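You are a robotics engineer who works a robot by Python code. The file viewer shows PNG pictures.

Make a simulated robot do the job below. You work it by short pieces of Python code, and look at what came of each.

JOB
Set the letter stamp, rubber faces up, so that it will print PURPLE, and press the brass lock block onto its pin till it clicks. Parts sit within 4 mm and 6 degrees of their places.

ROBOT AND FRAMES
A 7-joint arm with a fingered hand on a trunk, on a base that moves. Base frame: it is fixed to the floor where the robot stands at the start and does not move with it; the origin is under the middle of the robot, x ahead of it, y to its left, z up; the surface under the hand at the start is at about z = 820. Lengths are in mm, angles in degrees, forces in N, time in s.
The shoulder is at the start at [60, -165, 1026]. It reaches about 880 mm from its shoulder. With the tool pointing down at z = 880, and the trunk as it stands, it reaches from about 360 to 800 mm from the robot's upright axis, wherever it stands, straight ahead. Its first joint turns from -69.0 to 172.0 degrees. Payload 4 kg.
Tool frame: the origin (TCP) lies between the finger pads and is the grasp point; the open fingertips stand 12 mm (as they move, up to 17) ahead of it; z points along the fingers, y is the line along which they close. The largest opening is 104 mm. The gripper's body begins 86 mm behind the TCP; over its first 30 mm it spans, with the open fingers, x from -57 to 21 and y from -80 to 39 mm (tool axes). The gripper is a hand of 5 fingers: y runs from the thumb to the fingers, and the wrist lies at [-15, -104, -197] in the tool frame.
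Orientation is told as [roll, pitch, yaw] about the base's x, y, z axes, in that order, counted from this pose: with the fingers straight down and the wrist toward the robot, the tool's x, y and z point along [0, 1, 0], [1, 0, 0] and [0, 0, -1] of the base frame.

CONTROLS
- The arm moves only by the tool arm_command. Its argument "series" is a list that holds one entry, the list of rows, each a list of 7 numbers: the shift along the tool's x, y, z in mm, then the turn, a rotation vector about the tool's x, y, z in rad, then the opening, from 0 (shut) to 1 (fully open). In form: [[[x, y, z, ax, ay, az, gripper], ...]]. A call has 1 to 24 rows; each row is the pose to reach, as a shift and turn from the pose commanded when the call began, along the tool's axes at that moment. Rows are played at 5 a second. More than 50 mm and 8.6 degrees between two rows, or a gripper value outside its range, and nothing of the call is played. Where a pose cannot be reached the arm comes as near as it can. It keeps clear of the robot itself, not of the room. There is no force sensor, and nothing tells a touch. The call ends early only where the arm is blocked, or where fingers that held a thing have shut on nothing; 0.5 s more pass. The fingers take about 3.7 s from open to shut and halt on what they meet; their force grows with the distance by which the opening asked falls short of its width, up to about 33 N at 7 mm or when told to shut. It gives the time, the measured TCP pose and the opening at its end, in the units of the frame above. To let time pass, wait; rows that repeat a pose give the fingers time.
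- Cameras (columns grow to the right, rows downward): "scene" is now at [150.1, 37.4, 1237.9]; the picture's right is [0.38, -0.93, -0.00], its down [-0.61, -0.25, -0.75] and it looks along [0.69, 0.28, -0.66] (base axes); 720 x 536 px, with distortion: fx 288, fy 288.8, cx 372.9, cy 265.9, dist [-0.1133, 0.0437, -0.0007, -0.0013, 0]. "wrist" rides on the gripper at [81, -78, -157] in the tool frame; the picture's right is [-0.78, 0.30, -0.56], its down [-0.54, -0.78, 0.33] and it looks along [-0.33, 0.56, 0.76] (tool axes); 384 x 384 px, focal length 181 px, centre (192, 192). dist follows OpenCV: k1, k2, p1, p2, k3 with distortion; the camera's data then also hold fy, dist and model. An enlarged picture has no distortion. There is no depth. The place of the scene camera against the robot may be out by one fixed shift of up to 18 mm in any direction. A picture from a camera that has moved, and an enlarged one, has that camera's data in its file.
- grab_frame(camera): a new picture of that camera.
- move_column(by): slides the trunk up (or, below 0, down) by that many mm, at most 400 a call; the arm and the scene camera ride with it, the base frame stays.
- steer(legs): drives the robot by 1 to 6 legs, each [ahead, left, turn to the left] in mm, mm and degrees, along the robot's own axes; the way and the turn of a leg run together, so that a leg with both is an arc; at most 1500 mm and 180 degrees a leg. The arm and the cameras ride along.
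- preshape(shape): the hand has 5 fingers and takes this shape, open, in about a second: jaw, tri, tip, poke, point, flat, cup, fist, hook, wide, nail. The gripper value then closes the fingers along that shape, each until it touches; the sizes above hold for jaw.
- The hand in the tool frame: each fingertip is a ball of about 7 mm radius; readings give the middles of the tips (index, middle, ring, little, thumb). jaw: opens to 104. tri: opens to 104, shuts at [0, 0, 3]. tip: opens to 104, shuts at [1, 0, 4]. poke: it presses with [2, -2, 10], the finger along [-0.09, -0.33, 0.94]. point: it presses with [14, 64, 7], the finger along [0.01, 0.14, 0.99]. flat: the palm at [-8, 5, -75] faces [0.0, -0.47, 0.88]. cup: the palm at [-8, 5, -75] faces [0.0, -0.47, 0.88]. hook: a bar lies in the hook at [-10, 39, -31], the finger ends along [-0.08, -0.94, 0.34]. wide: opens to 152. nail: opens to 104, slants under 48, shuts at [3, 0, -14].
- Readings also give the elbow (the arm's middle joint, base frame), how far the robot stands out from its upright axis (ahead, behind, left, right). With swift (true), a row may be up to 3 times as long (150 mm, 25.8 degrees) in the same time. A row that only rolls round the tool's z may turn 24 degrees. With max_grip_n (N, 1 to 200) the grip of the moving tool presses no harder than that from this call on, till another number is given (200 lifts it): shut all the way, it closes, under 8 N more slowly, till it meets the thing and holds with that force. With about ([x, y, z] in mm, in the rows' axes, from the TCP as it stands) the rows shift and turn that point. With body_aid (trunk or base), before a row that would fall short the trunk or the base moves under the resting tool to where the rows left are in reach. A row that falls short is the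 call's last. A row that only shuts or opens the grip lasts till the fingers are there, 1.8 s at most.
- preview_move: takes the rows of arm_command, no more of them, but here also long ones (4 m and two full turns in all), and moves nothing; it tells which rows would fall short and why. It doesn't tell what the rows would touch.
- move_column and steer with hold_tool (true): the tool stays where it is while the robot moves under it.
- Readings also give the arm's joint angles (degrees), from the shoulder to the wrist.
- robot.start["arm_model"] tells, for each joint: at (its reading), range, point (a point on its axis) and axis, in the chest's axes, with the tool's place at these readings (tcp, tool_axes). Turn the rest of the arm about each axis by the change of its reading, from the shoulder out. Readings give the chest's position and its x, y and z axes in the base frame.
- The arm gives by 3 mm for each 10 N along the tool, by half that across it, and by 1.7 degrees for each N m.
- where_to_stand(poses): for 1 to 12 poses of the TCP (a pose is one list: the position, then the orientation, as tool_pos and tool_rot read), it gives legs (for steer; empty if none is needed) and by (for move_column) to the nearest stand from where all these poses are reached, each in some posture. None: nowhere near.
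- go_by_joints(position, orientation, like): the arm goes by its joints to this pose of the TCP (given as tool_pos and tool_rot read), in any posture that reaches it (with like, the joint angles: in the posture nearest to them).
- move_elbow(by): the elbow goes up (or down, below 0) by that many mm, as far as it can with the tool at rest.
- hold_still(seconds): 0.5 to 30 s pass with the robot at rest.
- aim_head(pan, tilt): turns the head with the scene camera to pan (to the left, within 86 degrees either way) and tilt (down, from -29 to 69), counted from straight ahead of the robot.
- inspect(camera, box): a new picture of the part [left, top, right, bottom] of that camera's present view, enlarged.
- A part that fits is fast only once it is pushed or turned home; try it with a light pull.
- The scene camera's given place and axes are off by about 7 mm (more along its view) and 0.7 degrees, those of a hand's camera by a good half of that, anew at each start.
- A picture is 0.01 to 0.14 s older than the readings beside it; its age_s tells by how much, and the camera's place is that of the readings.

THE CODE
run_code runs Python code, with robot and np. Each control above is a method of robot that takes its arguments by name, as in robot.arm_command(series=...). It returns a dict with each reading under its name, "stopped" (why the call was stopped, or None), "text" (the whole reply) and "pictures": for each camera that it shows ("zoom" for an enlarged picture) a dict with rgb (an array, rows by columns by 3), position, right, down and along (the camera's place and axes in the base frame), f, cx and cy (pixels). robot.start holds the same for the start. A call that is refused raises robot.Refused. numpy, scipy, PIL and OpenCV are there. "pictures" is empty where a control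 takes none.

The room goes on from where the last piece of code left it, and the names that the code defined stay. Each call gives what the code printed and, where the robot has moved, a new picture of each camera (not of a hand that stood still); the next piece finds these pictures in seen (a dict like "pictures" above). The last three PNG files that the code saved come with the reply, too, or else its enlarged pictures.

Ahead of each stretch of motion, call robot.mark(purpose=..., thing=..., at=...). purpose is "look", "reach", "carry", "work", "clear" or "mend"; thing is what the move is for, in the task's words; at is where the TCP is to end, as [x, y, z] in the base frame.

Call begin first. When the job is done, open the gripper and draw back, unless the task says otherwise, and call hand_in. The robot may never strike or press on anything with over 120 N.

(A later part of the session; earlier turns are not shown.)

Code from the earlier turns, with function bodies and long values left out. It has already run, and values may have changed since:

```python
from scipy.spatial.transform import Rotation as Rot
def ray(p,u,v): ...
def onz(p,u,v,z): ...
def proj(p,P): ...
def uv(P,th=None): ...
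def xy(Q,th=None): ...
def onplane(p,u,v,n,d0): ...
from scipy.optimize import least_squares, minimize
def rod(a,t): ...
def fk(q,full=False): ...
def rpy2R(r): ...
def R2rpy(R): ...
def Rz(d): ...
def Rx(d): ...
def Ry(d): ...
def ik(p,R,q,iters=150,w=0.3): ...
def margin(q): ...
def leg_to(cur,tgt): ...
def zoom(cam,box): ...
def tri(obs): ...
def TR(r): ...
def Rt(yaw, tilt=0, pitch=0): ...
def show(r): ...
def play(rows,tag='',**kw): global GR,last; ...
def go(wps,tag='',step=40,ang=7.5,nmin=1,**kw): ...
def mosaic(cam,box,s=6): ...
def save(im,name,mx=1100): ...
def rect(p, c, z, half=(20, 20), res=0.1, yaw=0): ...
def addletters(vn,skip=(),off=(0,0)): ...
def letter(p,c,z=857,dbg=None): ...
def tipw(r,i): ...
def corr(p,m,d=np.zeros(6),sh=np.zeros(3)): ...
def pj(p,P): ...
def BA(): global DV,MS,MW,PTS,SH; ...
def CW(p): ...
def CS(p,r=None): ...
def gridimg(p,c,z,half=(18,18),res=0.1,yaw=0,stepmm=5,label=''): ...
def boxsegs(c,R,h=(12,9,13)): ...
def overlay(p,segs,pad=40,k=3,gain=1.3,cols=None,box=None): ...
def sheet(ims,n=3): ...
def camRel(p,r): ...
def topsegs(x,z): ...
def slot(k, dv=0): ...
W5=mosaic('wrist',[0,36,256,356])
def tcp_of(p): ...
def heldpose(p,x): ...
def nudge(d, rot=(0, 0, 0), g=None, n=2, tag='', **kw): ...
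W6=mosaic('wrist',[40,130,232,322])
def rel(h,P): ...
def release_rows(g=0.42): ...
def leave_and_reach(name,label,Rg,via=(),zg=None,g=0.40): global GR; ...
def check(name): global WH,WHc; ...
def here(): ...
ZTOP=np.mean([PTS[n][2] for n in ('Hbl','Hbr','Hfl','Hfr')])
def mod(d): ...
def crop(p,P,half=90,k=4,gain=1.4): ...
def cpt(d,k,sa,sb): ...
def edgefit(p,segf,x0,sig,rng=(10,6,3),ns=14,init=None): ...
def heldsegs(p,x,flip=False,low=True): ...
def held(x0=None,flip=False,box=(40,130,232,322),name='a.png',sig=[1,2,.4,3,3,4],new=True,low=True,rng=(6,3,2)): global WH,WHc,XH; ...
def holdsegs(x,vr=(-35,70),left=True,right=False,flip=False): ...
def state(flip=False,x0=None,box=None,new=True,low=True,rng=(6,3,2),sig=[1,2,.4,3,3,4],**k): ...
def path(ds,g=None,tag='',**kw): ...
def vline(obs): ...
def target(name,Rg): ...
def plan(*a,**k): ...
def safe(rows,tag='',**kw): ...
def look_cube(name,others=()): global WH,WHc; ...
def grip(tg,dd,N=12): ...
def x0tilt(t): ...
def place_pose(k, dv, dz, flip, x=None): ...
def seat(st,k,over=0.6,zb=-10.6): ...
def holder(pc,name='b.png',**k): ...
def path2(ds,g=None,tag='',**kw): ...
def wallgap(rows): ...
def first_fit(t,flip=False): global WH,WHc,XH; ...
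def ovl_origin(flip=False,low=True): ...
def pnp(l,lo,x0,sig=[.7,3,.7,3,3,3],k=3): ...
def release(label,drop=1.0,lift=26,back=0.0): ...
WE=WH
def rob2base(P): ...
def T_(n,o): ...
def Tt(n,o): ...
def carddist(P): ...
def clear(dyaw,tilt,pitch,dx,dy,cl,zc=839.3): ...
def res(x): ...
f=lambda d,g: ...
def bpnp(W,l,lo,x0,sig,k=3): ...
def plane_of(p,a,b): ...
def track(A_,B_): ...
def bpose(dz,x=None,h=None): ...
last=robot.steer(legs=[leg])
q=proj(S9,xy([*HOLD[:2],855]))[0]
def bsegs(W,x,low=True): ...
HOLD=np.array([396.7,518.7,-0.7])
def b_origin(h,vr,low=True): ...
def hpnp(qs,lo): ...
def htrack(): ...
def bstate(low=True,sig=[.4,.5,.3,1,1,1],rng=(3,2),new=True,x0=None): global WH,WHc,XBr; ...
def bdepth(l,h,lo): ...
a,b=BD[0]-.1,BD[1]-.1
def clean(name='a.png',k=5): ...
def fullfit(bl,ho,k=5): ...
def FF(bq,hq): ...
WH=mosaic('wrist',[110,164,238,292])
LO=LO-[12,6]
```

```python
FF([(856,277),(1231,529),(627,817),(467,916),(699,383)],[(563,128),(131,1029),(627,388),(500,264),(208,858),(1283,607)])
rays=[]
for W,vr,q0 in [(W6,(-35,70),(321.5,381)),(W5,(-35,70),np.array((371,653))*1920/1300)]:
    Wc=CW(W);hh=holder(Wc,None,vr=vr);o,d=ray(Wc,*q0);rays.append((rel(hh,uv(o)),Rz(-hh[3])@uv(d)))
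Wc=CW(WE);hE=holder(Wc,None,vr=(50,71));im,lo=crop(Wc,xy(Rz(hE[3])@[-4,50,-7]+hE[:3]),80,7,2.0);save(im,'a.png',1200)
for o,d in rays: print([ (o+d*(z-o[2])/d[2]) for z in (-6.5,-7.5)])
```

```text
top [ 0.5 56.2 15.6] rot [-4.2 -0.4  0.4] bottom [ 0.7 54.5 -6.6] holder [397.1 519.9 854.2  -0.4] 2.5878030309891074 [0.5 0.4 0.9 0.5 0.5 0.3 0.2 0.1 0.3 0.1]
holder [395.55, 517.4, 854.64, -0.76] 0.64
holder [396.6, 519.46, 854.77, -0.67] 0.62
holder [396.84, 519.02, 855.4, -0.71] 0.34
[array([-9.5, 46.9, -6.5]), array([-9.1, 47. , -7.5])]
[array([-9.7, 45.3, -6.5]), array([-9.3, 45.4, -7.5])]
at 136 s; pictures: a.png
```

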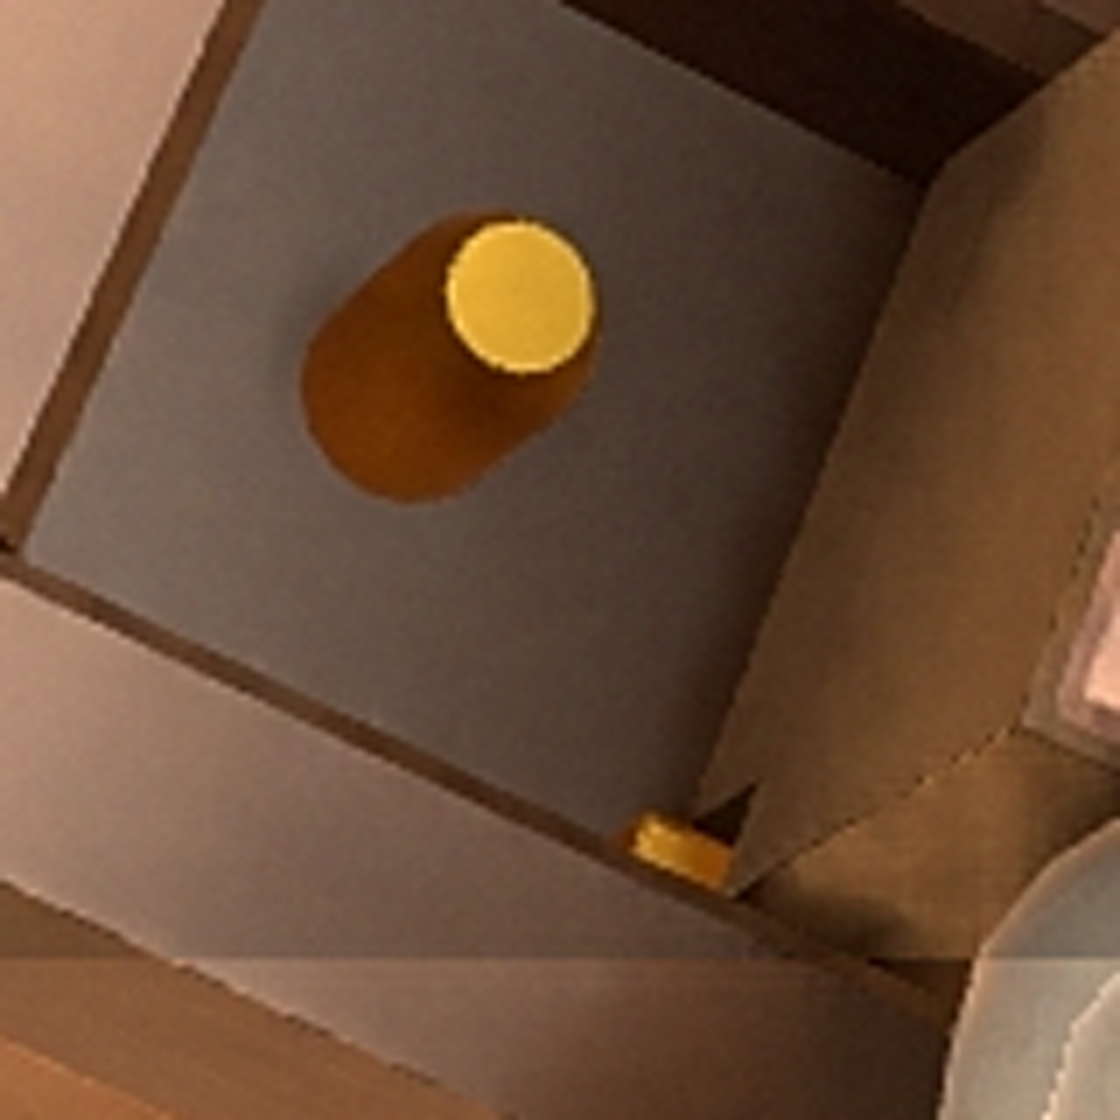

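```python
for n,qq,zs in [('pin base',(409,387),(-11,)),('pin top',(521,297),(-3,-2)),('rib',(645,812),(-6.5,-7.5))]:
    o,d=ray(Wc,*(np.array(qq)/7+lo));o,d=rel(hE,uv(o)),Rz(-hE[3])@uv(d);print(n,[o+d*(z-o[2])/d[2] for z in zs])
path2([(-.2,-.5,.3,2.6,0,0),(-.4,-1.0,.5,5.2,.2,-.2)],tag='straighten')
WH=mosaic('wrist',[110,164,238,292]);WHc=CW(WH);clean()
```

```text
pin base [array([  0.2,  54.7, -11. ])]
pin top [array([ 0.4, 54.4, -3. ]), array([ 0. , 54.7, -2. ])]
rib [array([-9.4, 45.5, -6.5]), array([-9. , 45.2, -7.5])]
t 137.3 uv [396.1 573.7 870.2] rot [ 5.5 -4.5  4. ] w 17.6 stopped None
 q [29.4, 12.3, -65.6, 104.1, -8.9, -95.0, 82.8] elbow [278.4 216.  996.9] tips [[0.3, 17.3, 5.5], [-8.9, -1.9, -59.1], [-25.3, -3.4, -65.9], [-37.2, -5.4, -70.1], [1.6, -16.0, 2.0]]
at 137 s; pictures: scene, wrist, a.png
```

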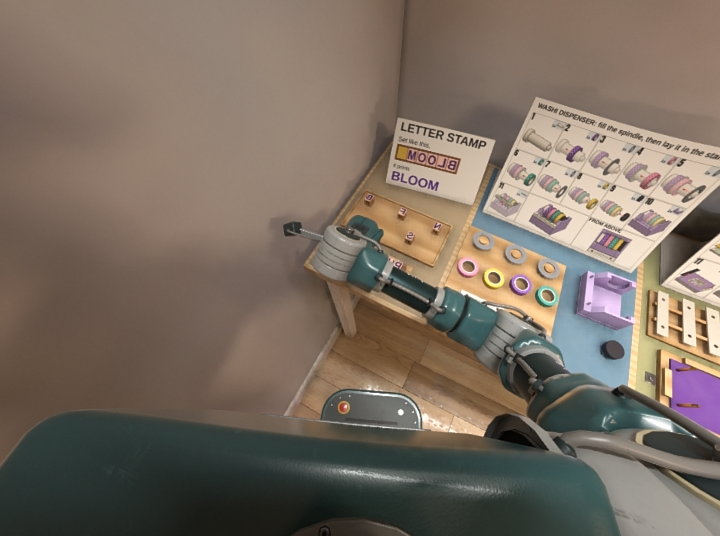

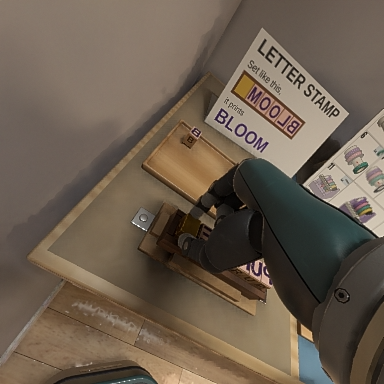

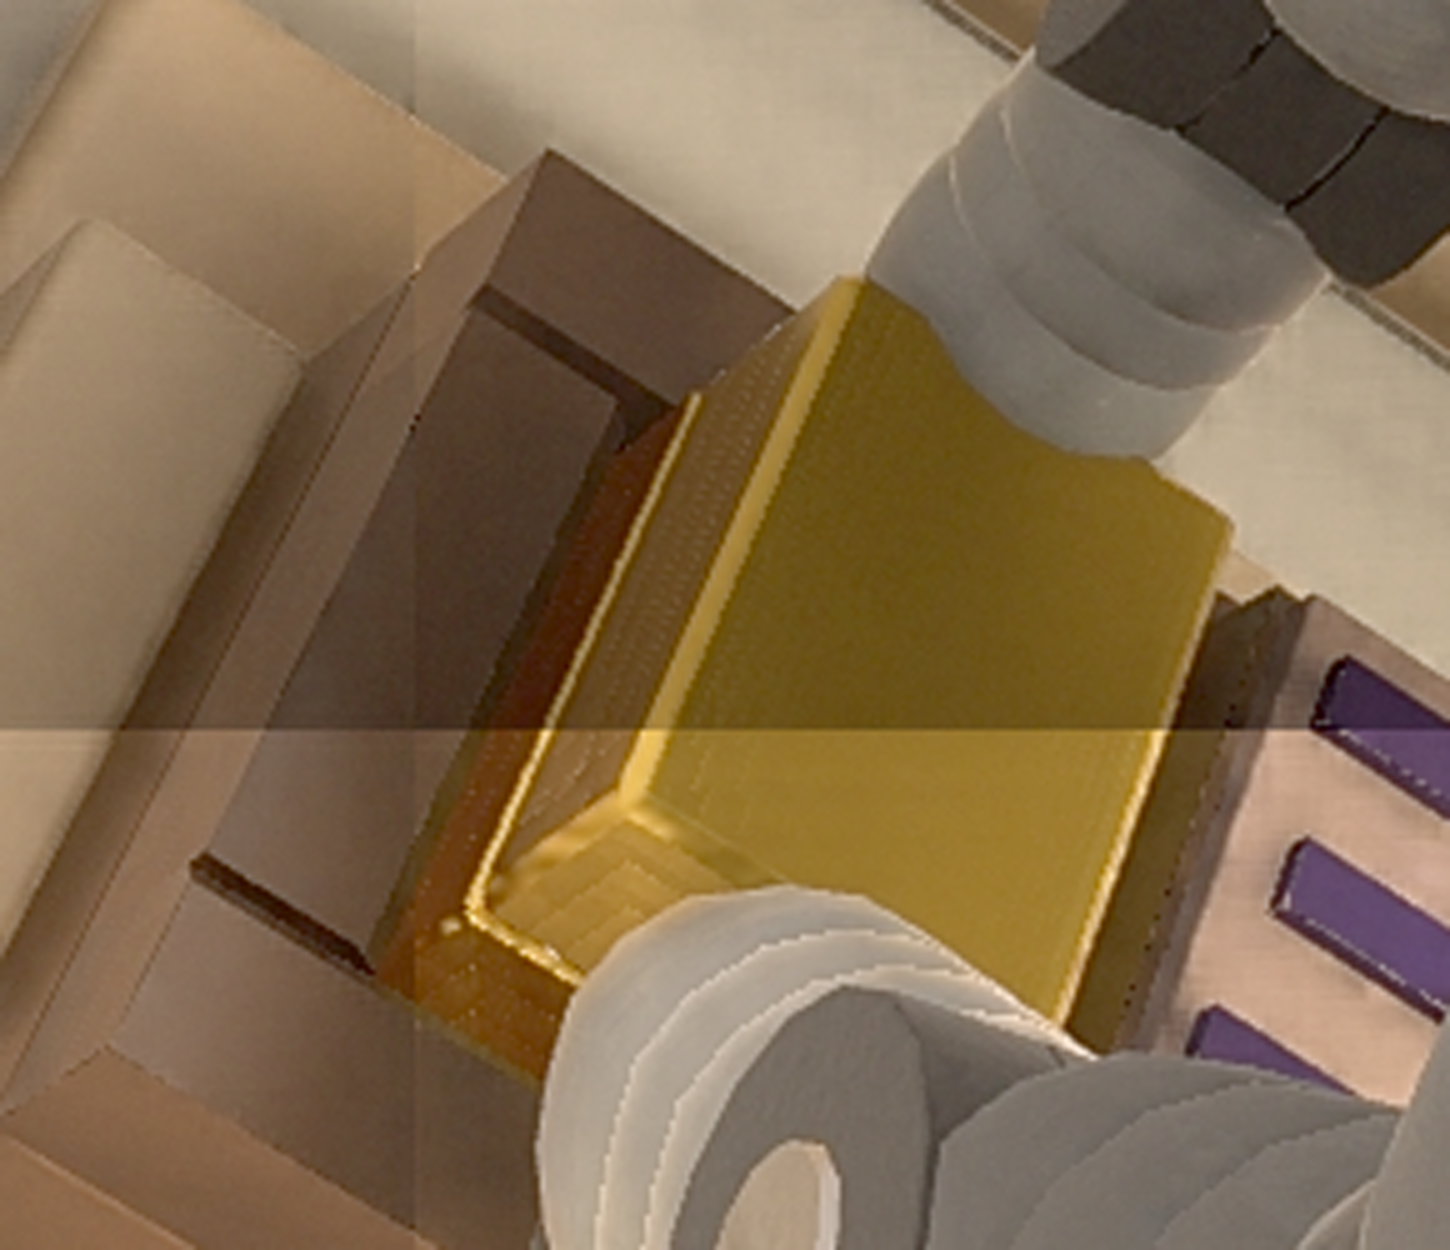

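```python
FF([(851,271),(1234,522),(621,805),(467,915),(698,391)],[(549,148),(109,1047),(616,401),(484,285),(190,877),(1277,587)])
```

```text
top [ 0.5 55.4 16.6] rot [-0.8  1.2 -0.1] bottom [ 0.  55.1 -5.7] holder [395.5 520.3 855.7  -0.4] 3.1702207042617374 [0.5 0.3 0.9 0.5 0.5 0.3 0.2 0.1 0.3 0.1]
at 137 s; pictures: none, as the robot has not moved
```

```python
robot.mark(purpose='work',thing='brass lock block',at=(np.array(last['tool_pos'])-[0,0,5]).tolist())
path([(0,0,-2),(-.1,0,-4.2),(-.2,-.3,-6.5)],tag='press4')
WH=mosaic('wrist',[110,164,238,292]);WHc=CW(WH);clean()
```

```text
t 138.2 uv [396.  573.7 866.1] rot [ 5.5 -4.5  4. ] w 17.6 stopped None
 q [29.1, 12.4, -65.8, 103.6, -9.3, -94.3, 83.1] elbow [277.9 218.4 994.6] tips [[0.3, 17.3, 5.5], [-8.9, -1.9, -59.1], [-25.3, -3.4, -65.9], [-37.2, -5.4, -70.1], [1.6, -16.0, 2.0]]
at 138 s; pictures: scene, wrist, a.png
```

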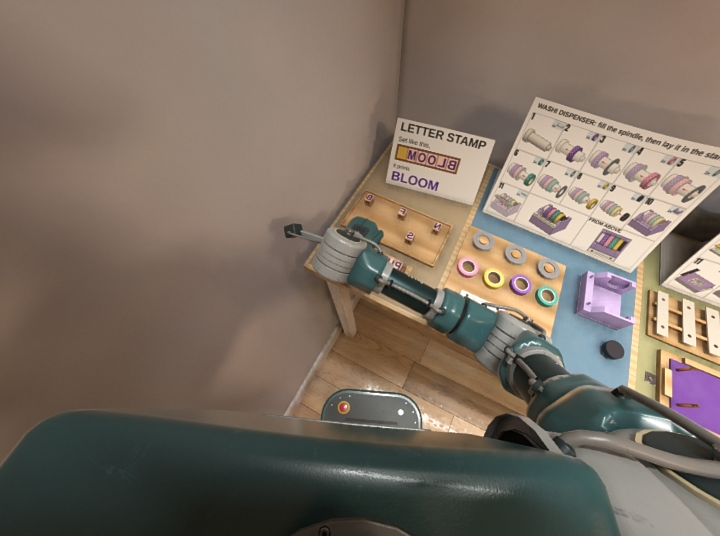

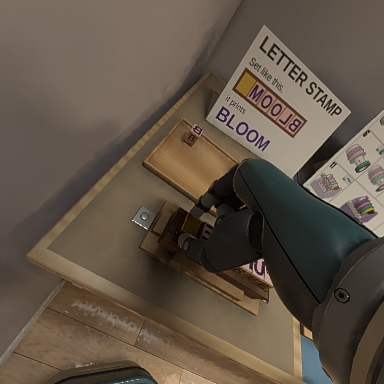

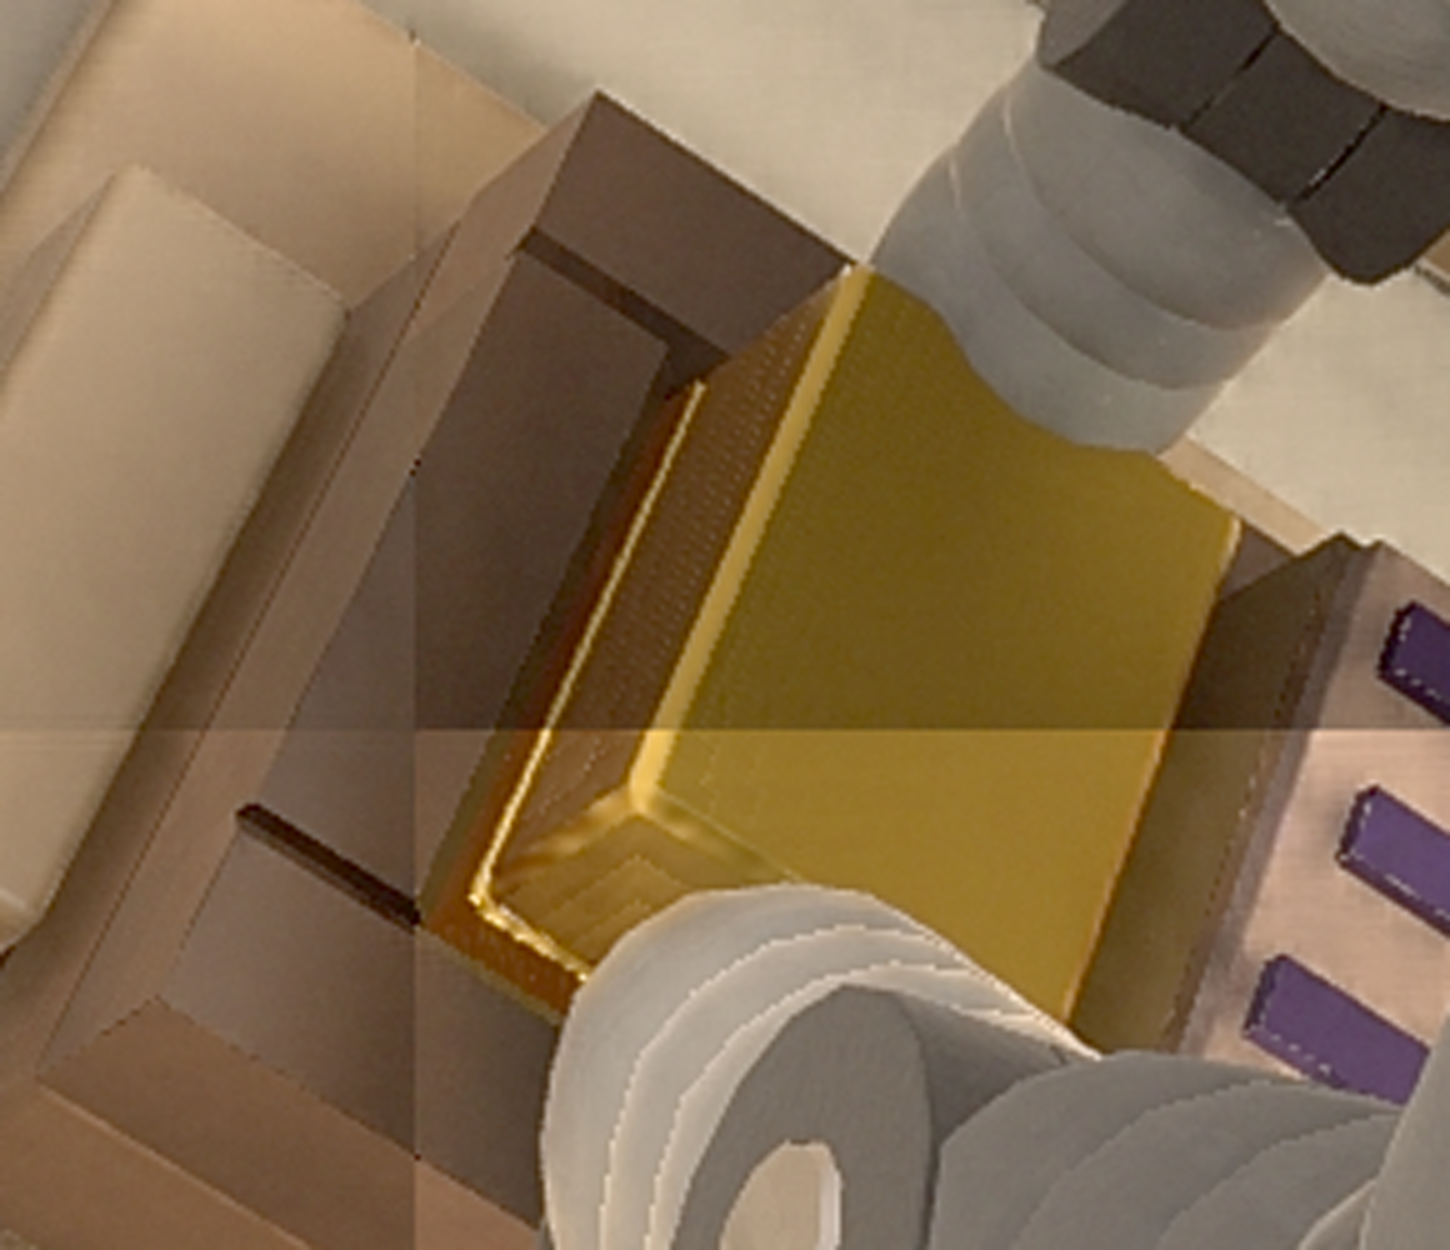

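```python
def FF2(bq,hq,k=5):
    FF(bq,hq)
    Mb=np.array([(a,b,-.1),(a,-b,-.1),(-a,b,-.1),(-a,b,-12.1),(a,b,-12.1)]);Mh=np.array([(20.35,72.15,0),(-20.35,72.15,0),(12.3,65.2,0),(13.4,72.15,0),(-13.4,72.15,0),(12,43.6,14.1)]);h0=np.array([*HOLD[:2],ZTOP,HOLD[2]])
    def f(x):
        h=x[6:];W=lambda M:pj(WHc,xy(M@Rz(h[3]).T+h[:3]));Rm=Rot.from_rotvec(np.radians(x[3:6])).as_matrix();m=x[:3]+Rm@[0,0,-17]
        return np.r_[(W(Mb@Rm.T+x[:3])-np.array(bq)/k-LO).ravel()/.7,(W(Mh)-np.array(hq)/k-LO).ravel()/.5,m[0]/.1,(m[1]-54.8)/.1]
    s=least_squares(f,np.r_[0,54.9,12,0,0,0,h0]);print('held to the pin axis: top',np.round(s.x[:3],2).tolist(),'rot',s.x[3:6])
FF2([(859,262),(1243,516),(632,800),(477,908),(704,380)],[(598,91),(156,997),(665,346),(533,229),(238,826),(1342,532)])
```

```text
top [ 0.4 54.9 12.3] rot [-0.2  0.9  0.2] bottom [  0.   54.8 -10. ] holder [394.7 518.7 855.1  -0.4] 3.4272902575648914 [0.5 0.3 0.9 0.5 0.5 0.3 0.2 0.1 0.3 0.1]
held to the pin axis: top [0.3, 54.94, 12.39] rot [-0.4  1.   0.1]
at 138 s; pictures: none, as the robot has not moved
```

```python
path([(-.1,-.7,-2),(-.2,-1.5,-4.2),(-.3,-2.3,-6.5)],tag='press5',max_grip_n=20)
WH=mosaic('wrist',[110,164,238,292]);WHc=CW(WH);clean()
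```

```text
t 139.2 uv [394.6 574.2 864.3] rot [ 5.8 -4.6  4.1] w 17.0 stopped None
 q [28.8, 12.5, -65.6, 103.4, -9.3, -93.6, 83.2] elbow [276.6 214.1 993.4] tips [[-0.4, 18.0, 4.3], [-8.9, -1.9, -59.1], [-25.3, -3.4, -65.9], [-37.2, -5.4, -70.1], [1.0, -14.8, 2.1]]
at 139 s; pictures: scene, wrist, a.png
```

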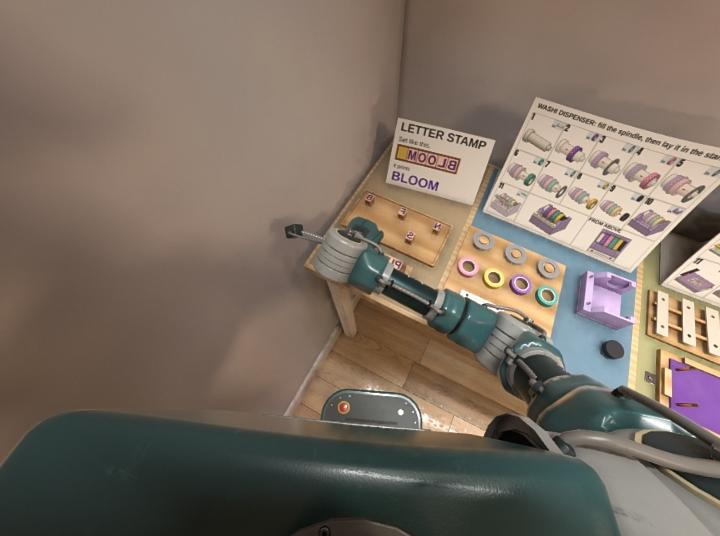

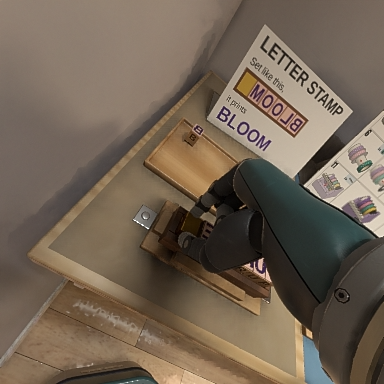

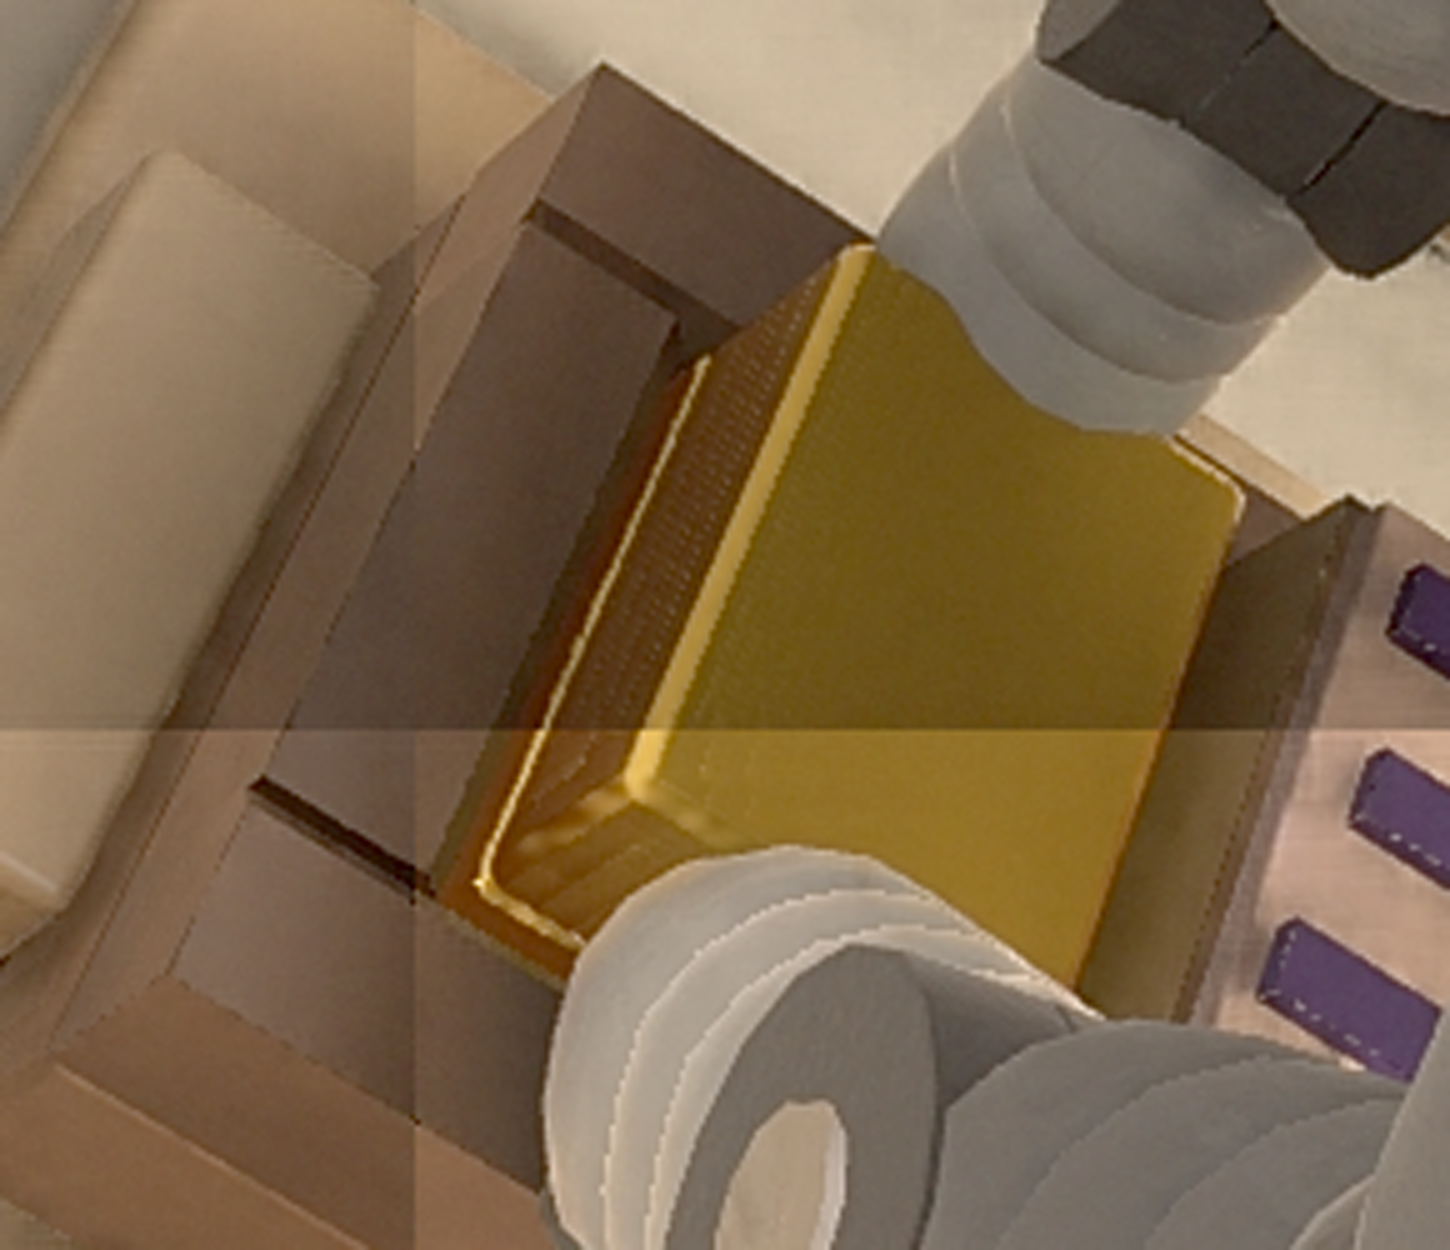

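```python
FF2([(856,239),(1247,492),(627,787),(480,889),(709,354)],[(604,61),(168,970),(675,320),(540,201),(250,800),(1350,493)])
WP5=WH
path([(.2,1.2,4),(.4,2.3,8),(.5,2.5,10.5),(.5,2.5,12.3)],tag='pull',max_grip_n=10)
WH=mosaic('wrist',[110,164,238,292]);WHc=CW(WH);clean()
```

```text
top [-0.2 55.  12.1] rot [-0.6 -0.7  0.3] bottom [  0.1  54.8 -10.2] holder [396.4 521.  856.3   0.1] 2.947018376495862 [0.5 0.3 0.9 0.5 0.5 0.3 0.2 0.1 0.3 0.1]
held to the pin axis: top [-0.18, 55.03, 12.01] rot [-0.7 -0.7  0.2]
t 140.5 uv [396.3 573.  868.5] rot [ 5.5 -4.4  3.8] w 17.4 stopped None
 q [29.0, 12.1, -65.3, 103.8, -9.3, -94.8, 82.8] elbow [278.2 219.2 994.1] tips [[-0.4, 18.0, 4.3], [-8.9, -1.9, -59.1], [-25.3, -3.4, -65.9], [-37.2, -5.4, -70.1], [1.5, -16.4, 3.2]]
at 141 s; pictures: scene, wrist, a.png
```

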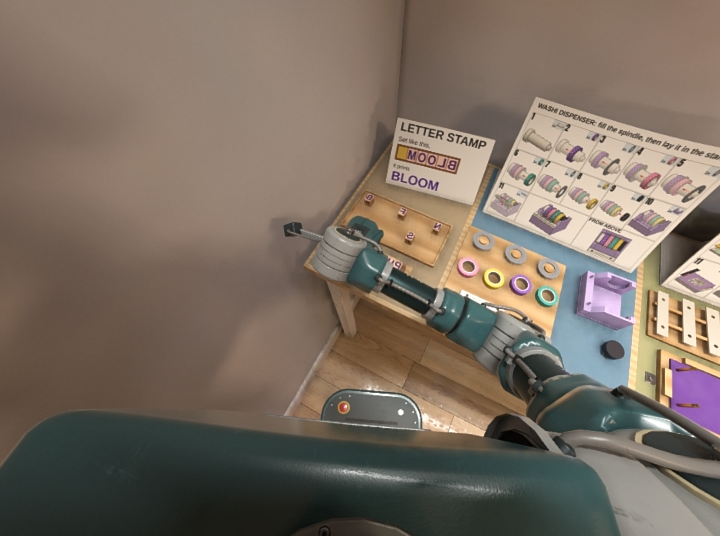

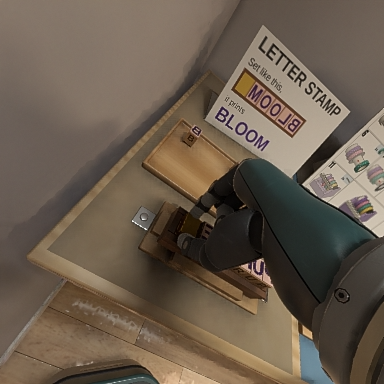

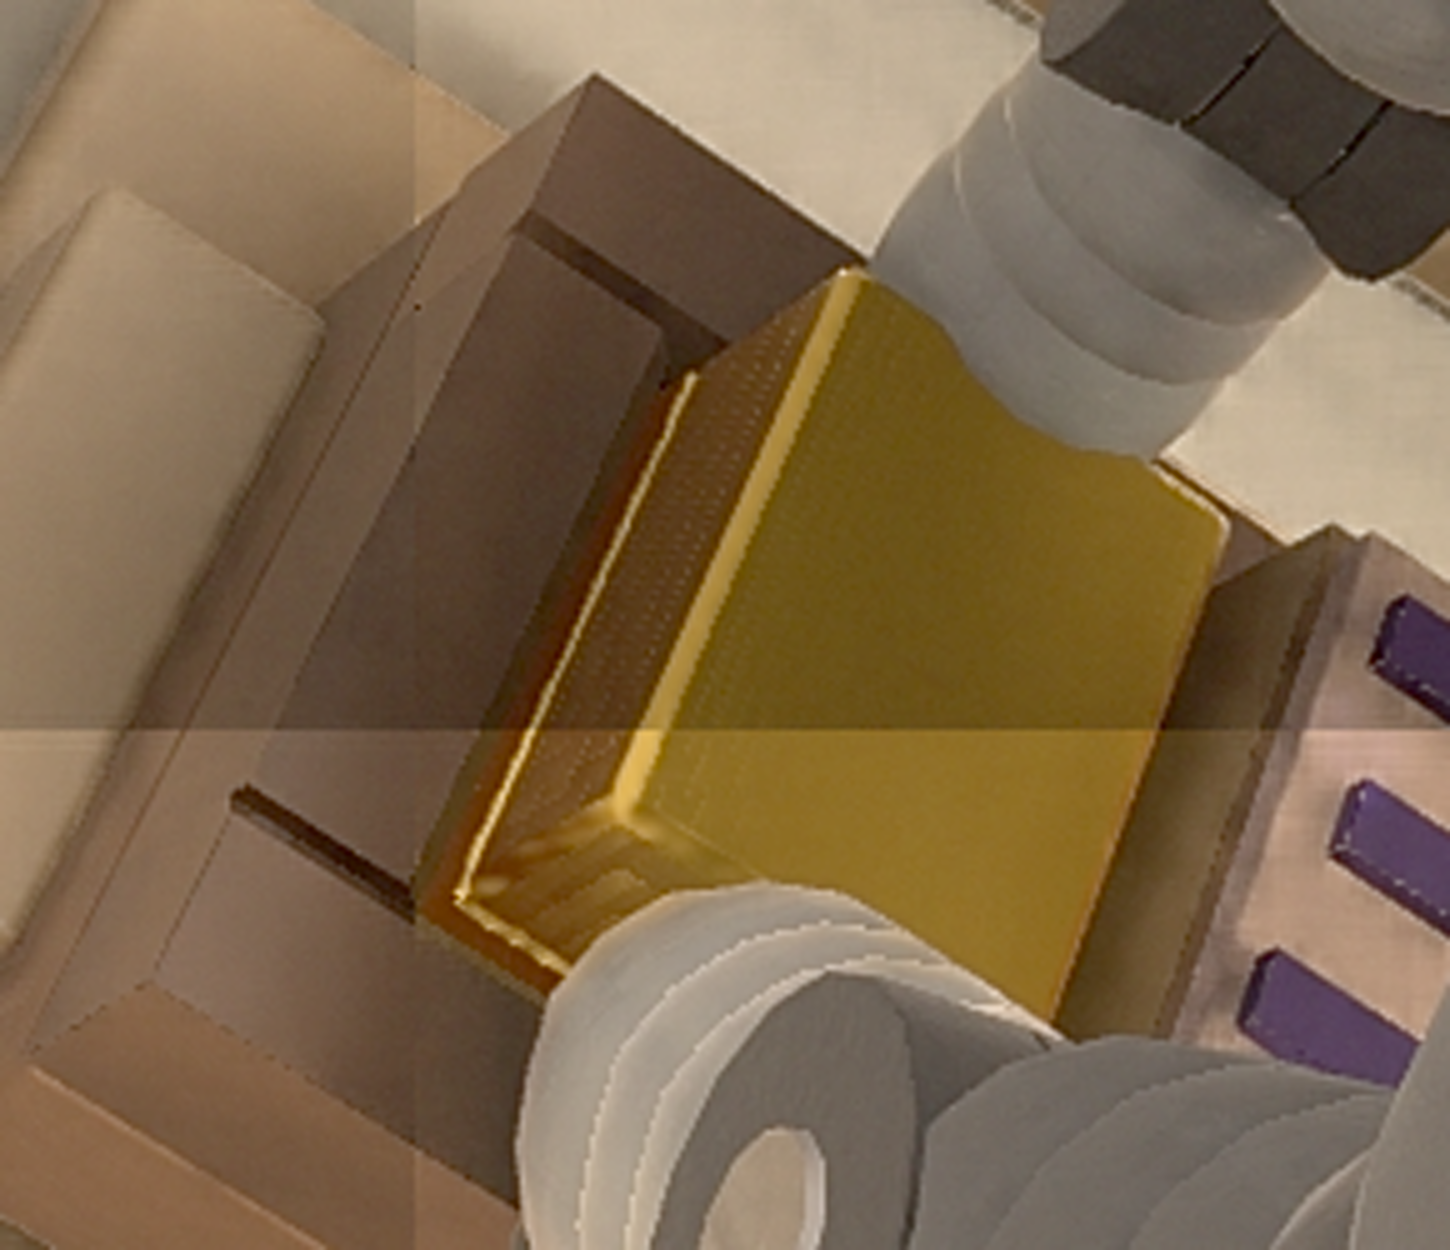

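```python
FF2([(850,265),(1232,521),(613,808),(458,900),(694,369)],[(595,71),(146,982),(661,330),(529,211),(231,811),(1335,522)])
p,R=TR(last);tr=rob2base([500,-170,1040])
robot.mark(purpose='clear',thing='brass lock block',at=tr.tolist())
f=lambda dz,g:list(map(float,np.r_[R.T@xy([0,0,dz]),0,0,0,g]))
GR=0.42
rows=[f(-1.8,0),f(-3.3,0),f(-3.3,.42)]+plan([(p+[0,0,35],R,.42),(xy([430,510,965]),Rt(10,3,-2),.6),(tr,Rt(20,0),.9)],step=38)
safe(rows,'done')
SZ=zoom('scene',[q[0]-44,q[1]-33,q[0]+44,q[1]+33]);SZ['r']=last;save(SZ['rgb'],'b.png')
h=holder(CS(SZ),None,vr=(45,70),right=True)
save(np.vstack([gridimg(CS(SZ),h[:2],h[2]+16,(25,80),.13,h[3]),gridimg(CS(SZ),h[:2],h[2]+12,(25,80),.13,h[3])]),'a.png',1400)
WF=mosaic('wrist',[0,170,128,298]);save(WF['rgb'],'c.png')
```

```text
top [ 0.1 54.6 11.2] rot [ 0.9 -0.9  0.3] bottom [  0.5  54.9 -11.1] holder [394.7 521.9 858.   -0.8] 2.8260623508558638 [0.5 0.3 0.9 0.5 0.5 0.3 0.2 0.1 0.3 0.1]
held to the pin axis: top [-0.1, 54.69, 11.59] rot [ 0.6 -0.5  0.1]
13 every row is in reach
t 144.5 uv [ 509.2  367.4 1040. ] rot [ 0.   0.  20.1] w 94.5 stopped None
 q [36.8, 46.7, -34.7, 125.3, 35.7, -94.1, 49.1] elbow [ 334.4   38.9 1100.9] tips [[-0.1, 54.3, 4.1], [-8.8, -4.4, -48.3], [-24.9, -6.8, -54.9], [-35.7, -7.9, -61.9], [0.1, -54.9, 3.5]]
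holder [397.51, 519.45, 855.4, -0.88] 0.46
at 145 s; pictures: scene, wrist, b.png, a.png, c.png
```

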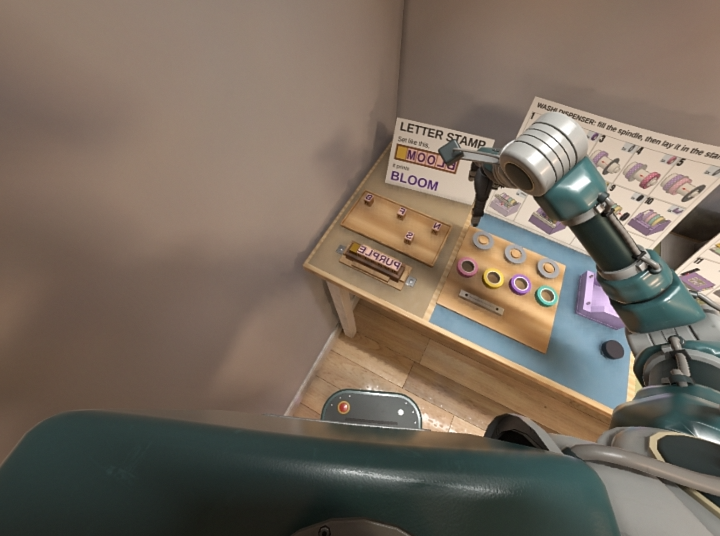

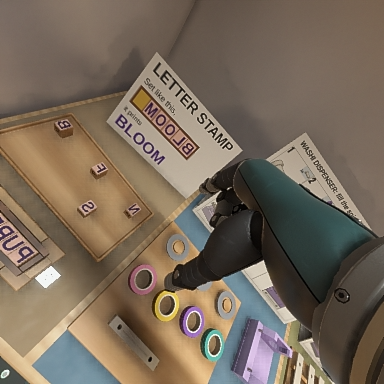

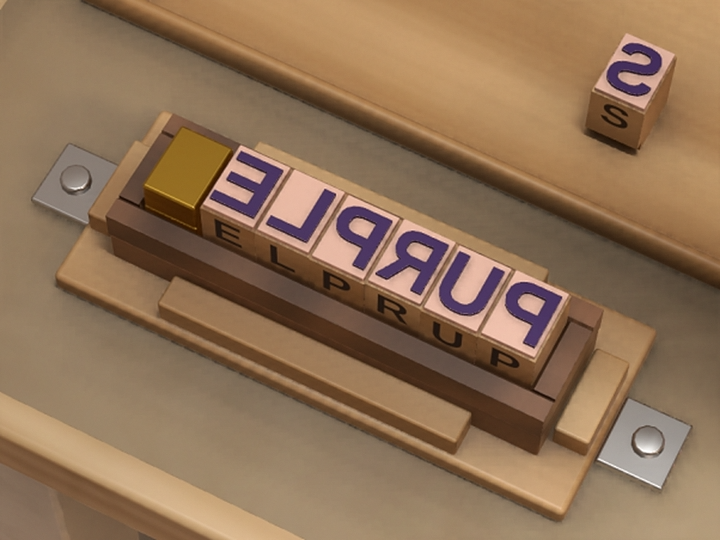

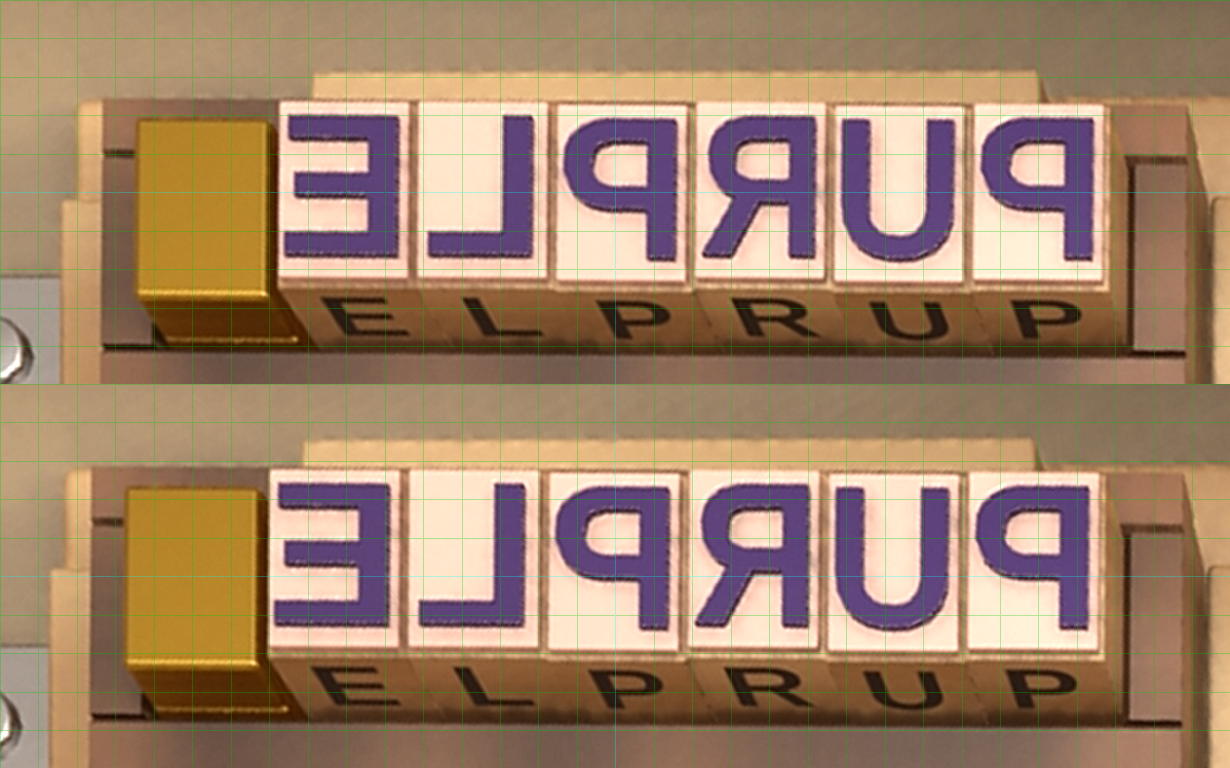

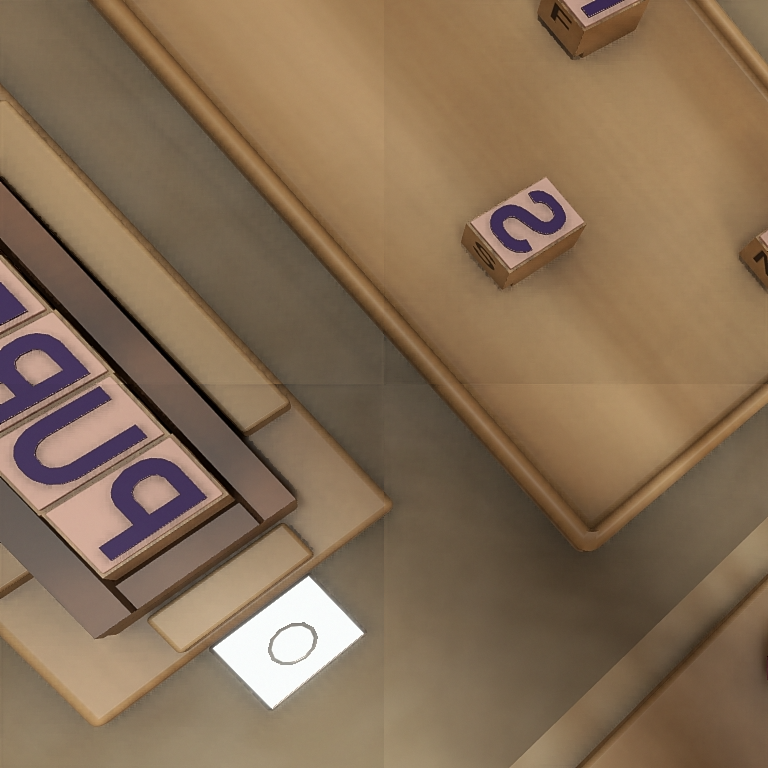

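Request:
hand_in()

```text
Handed in.
```

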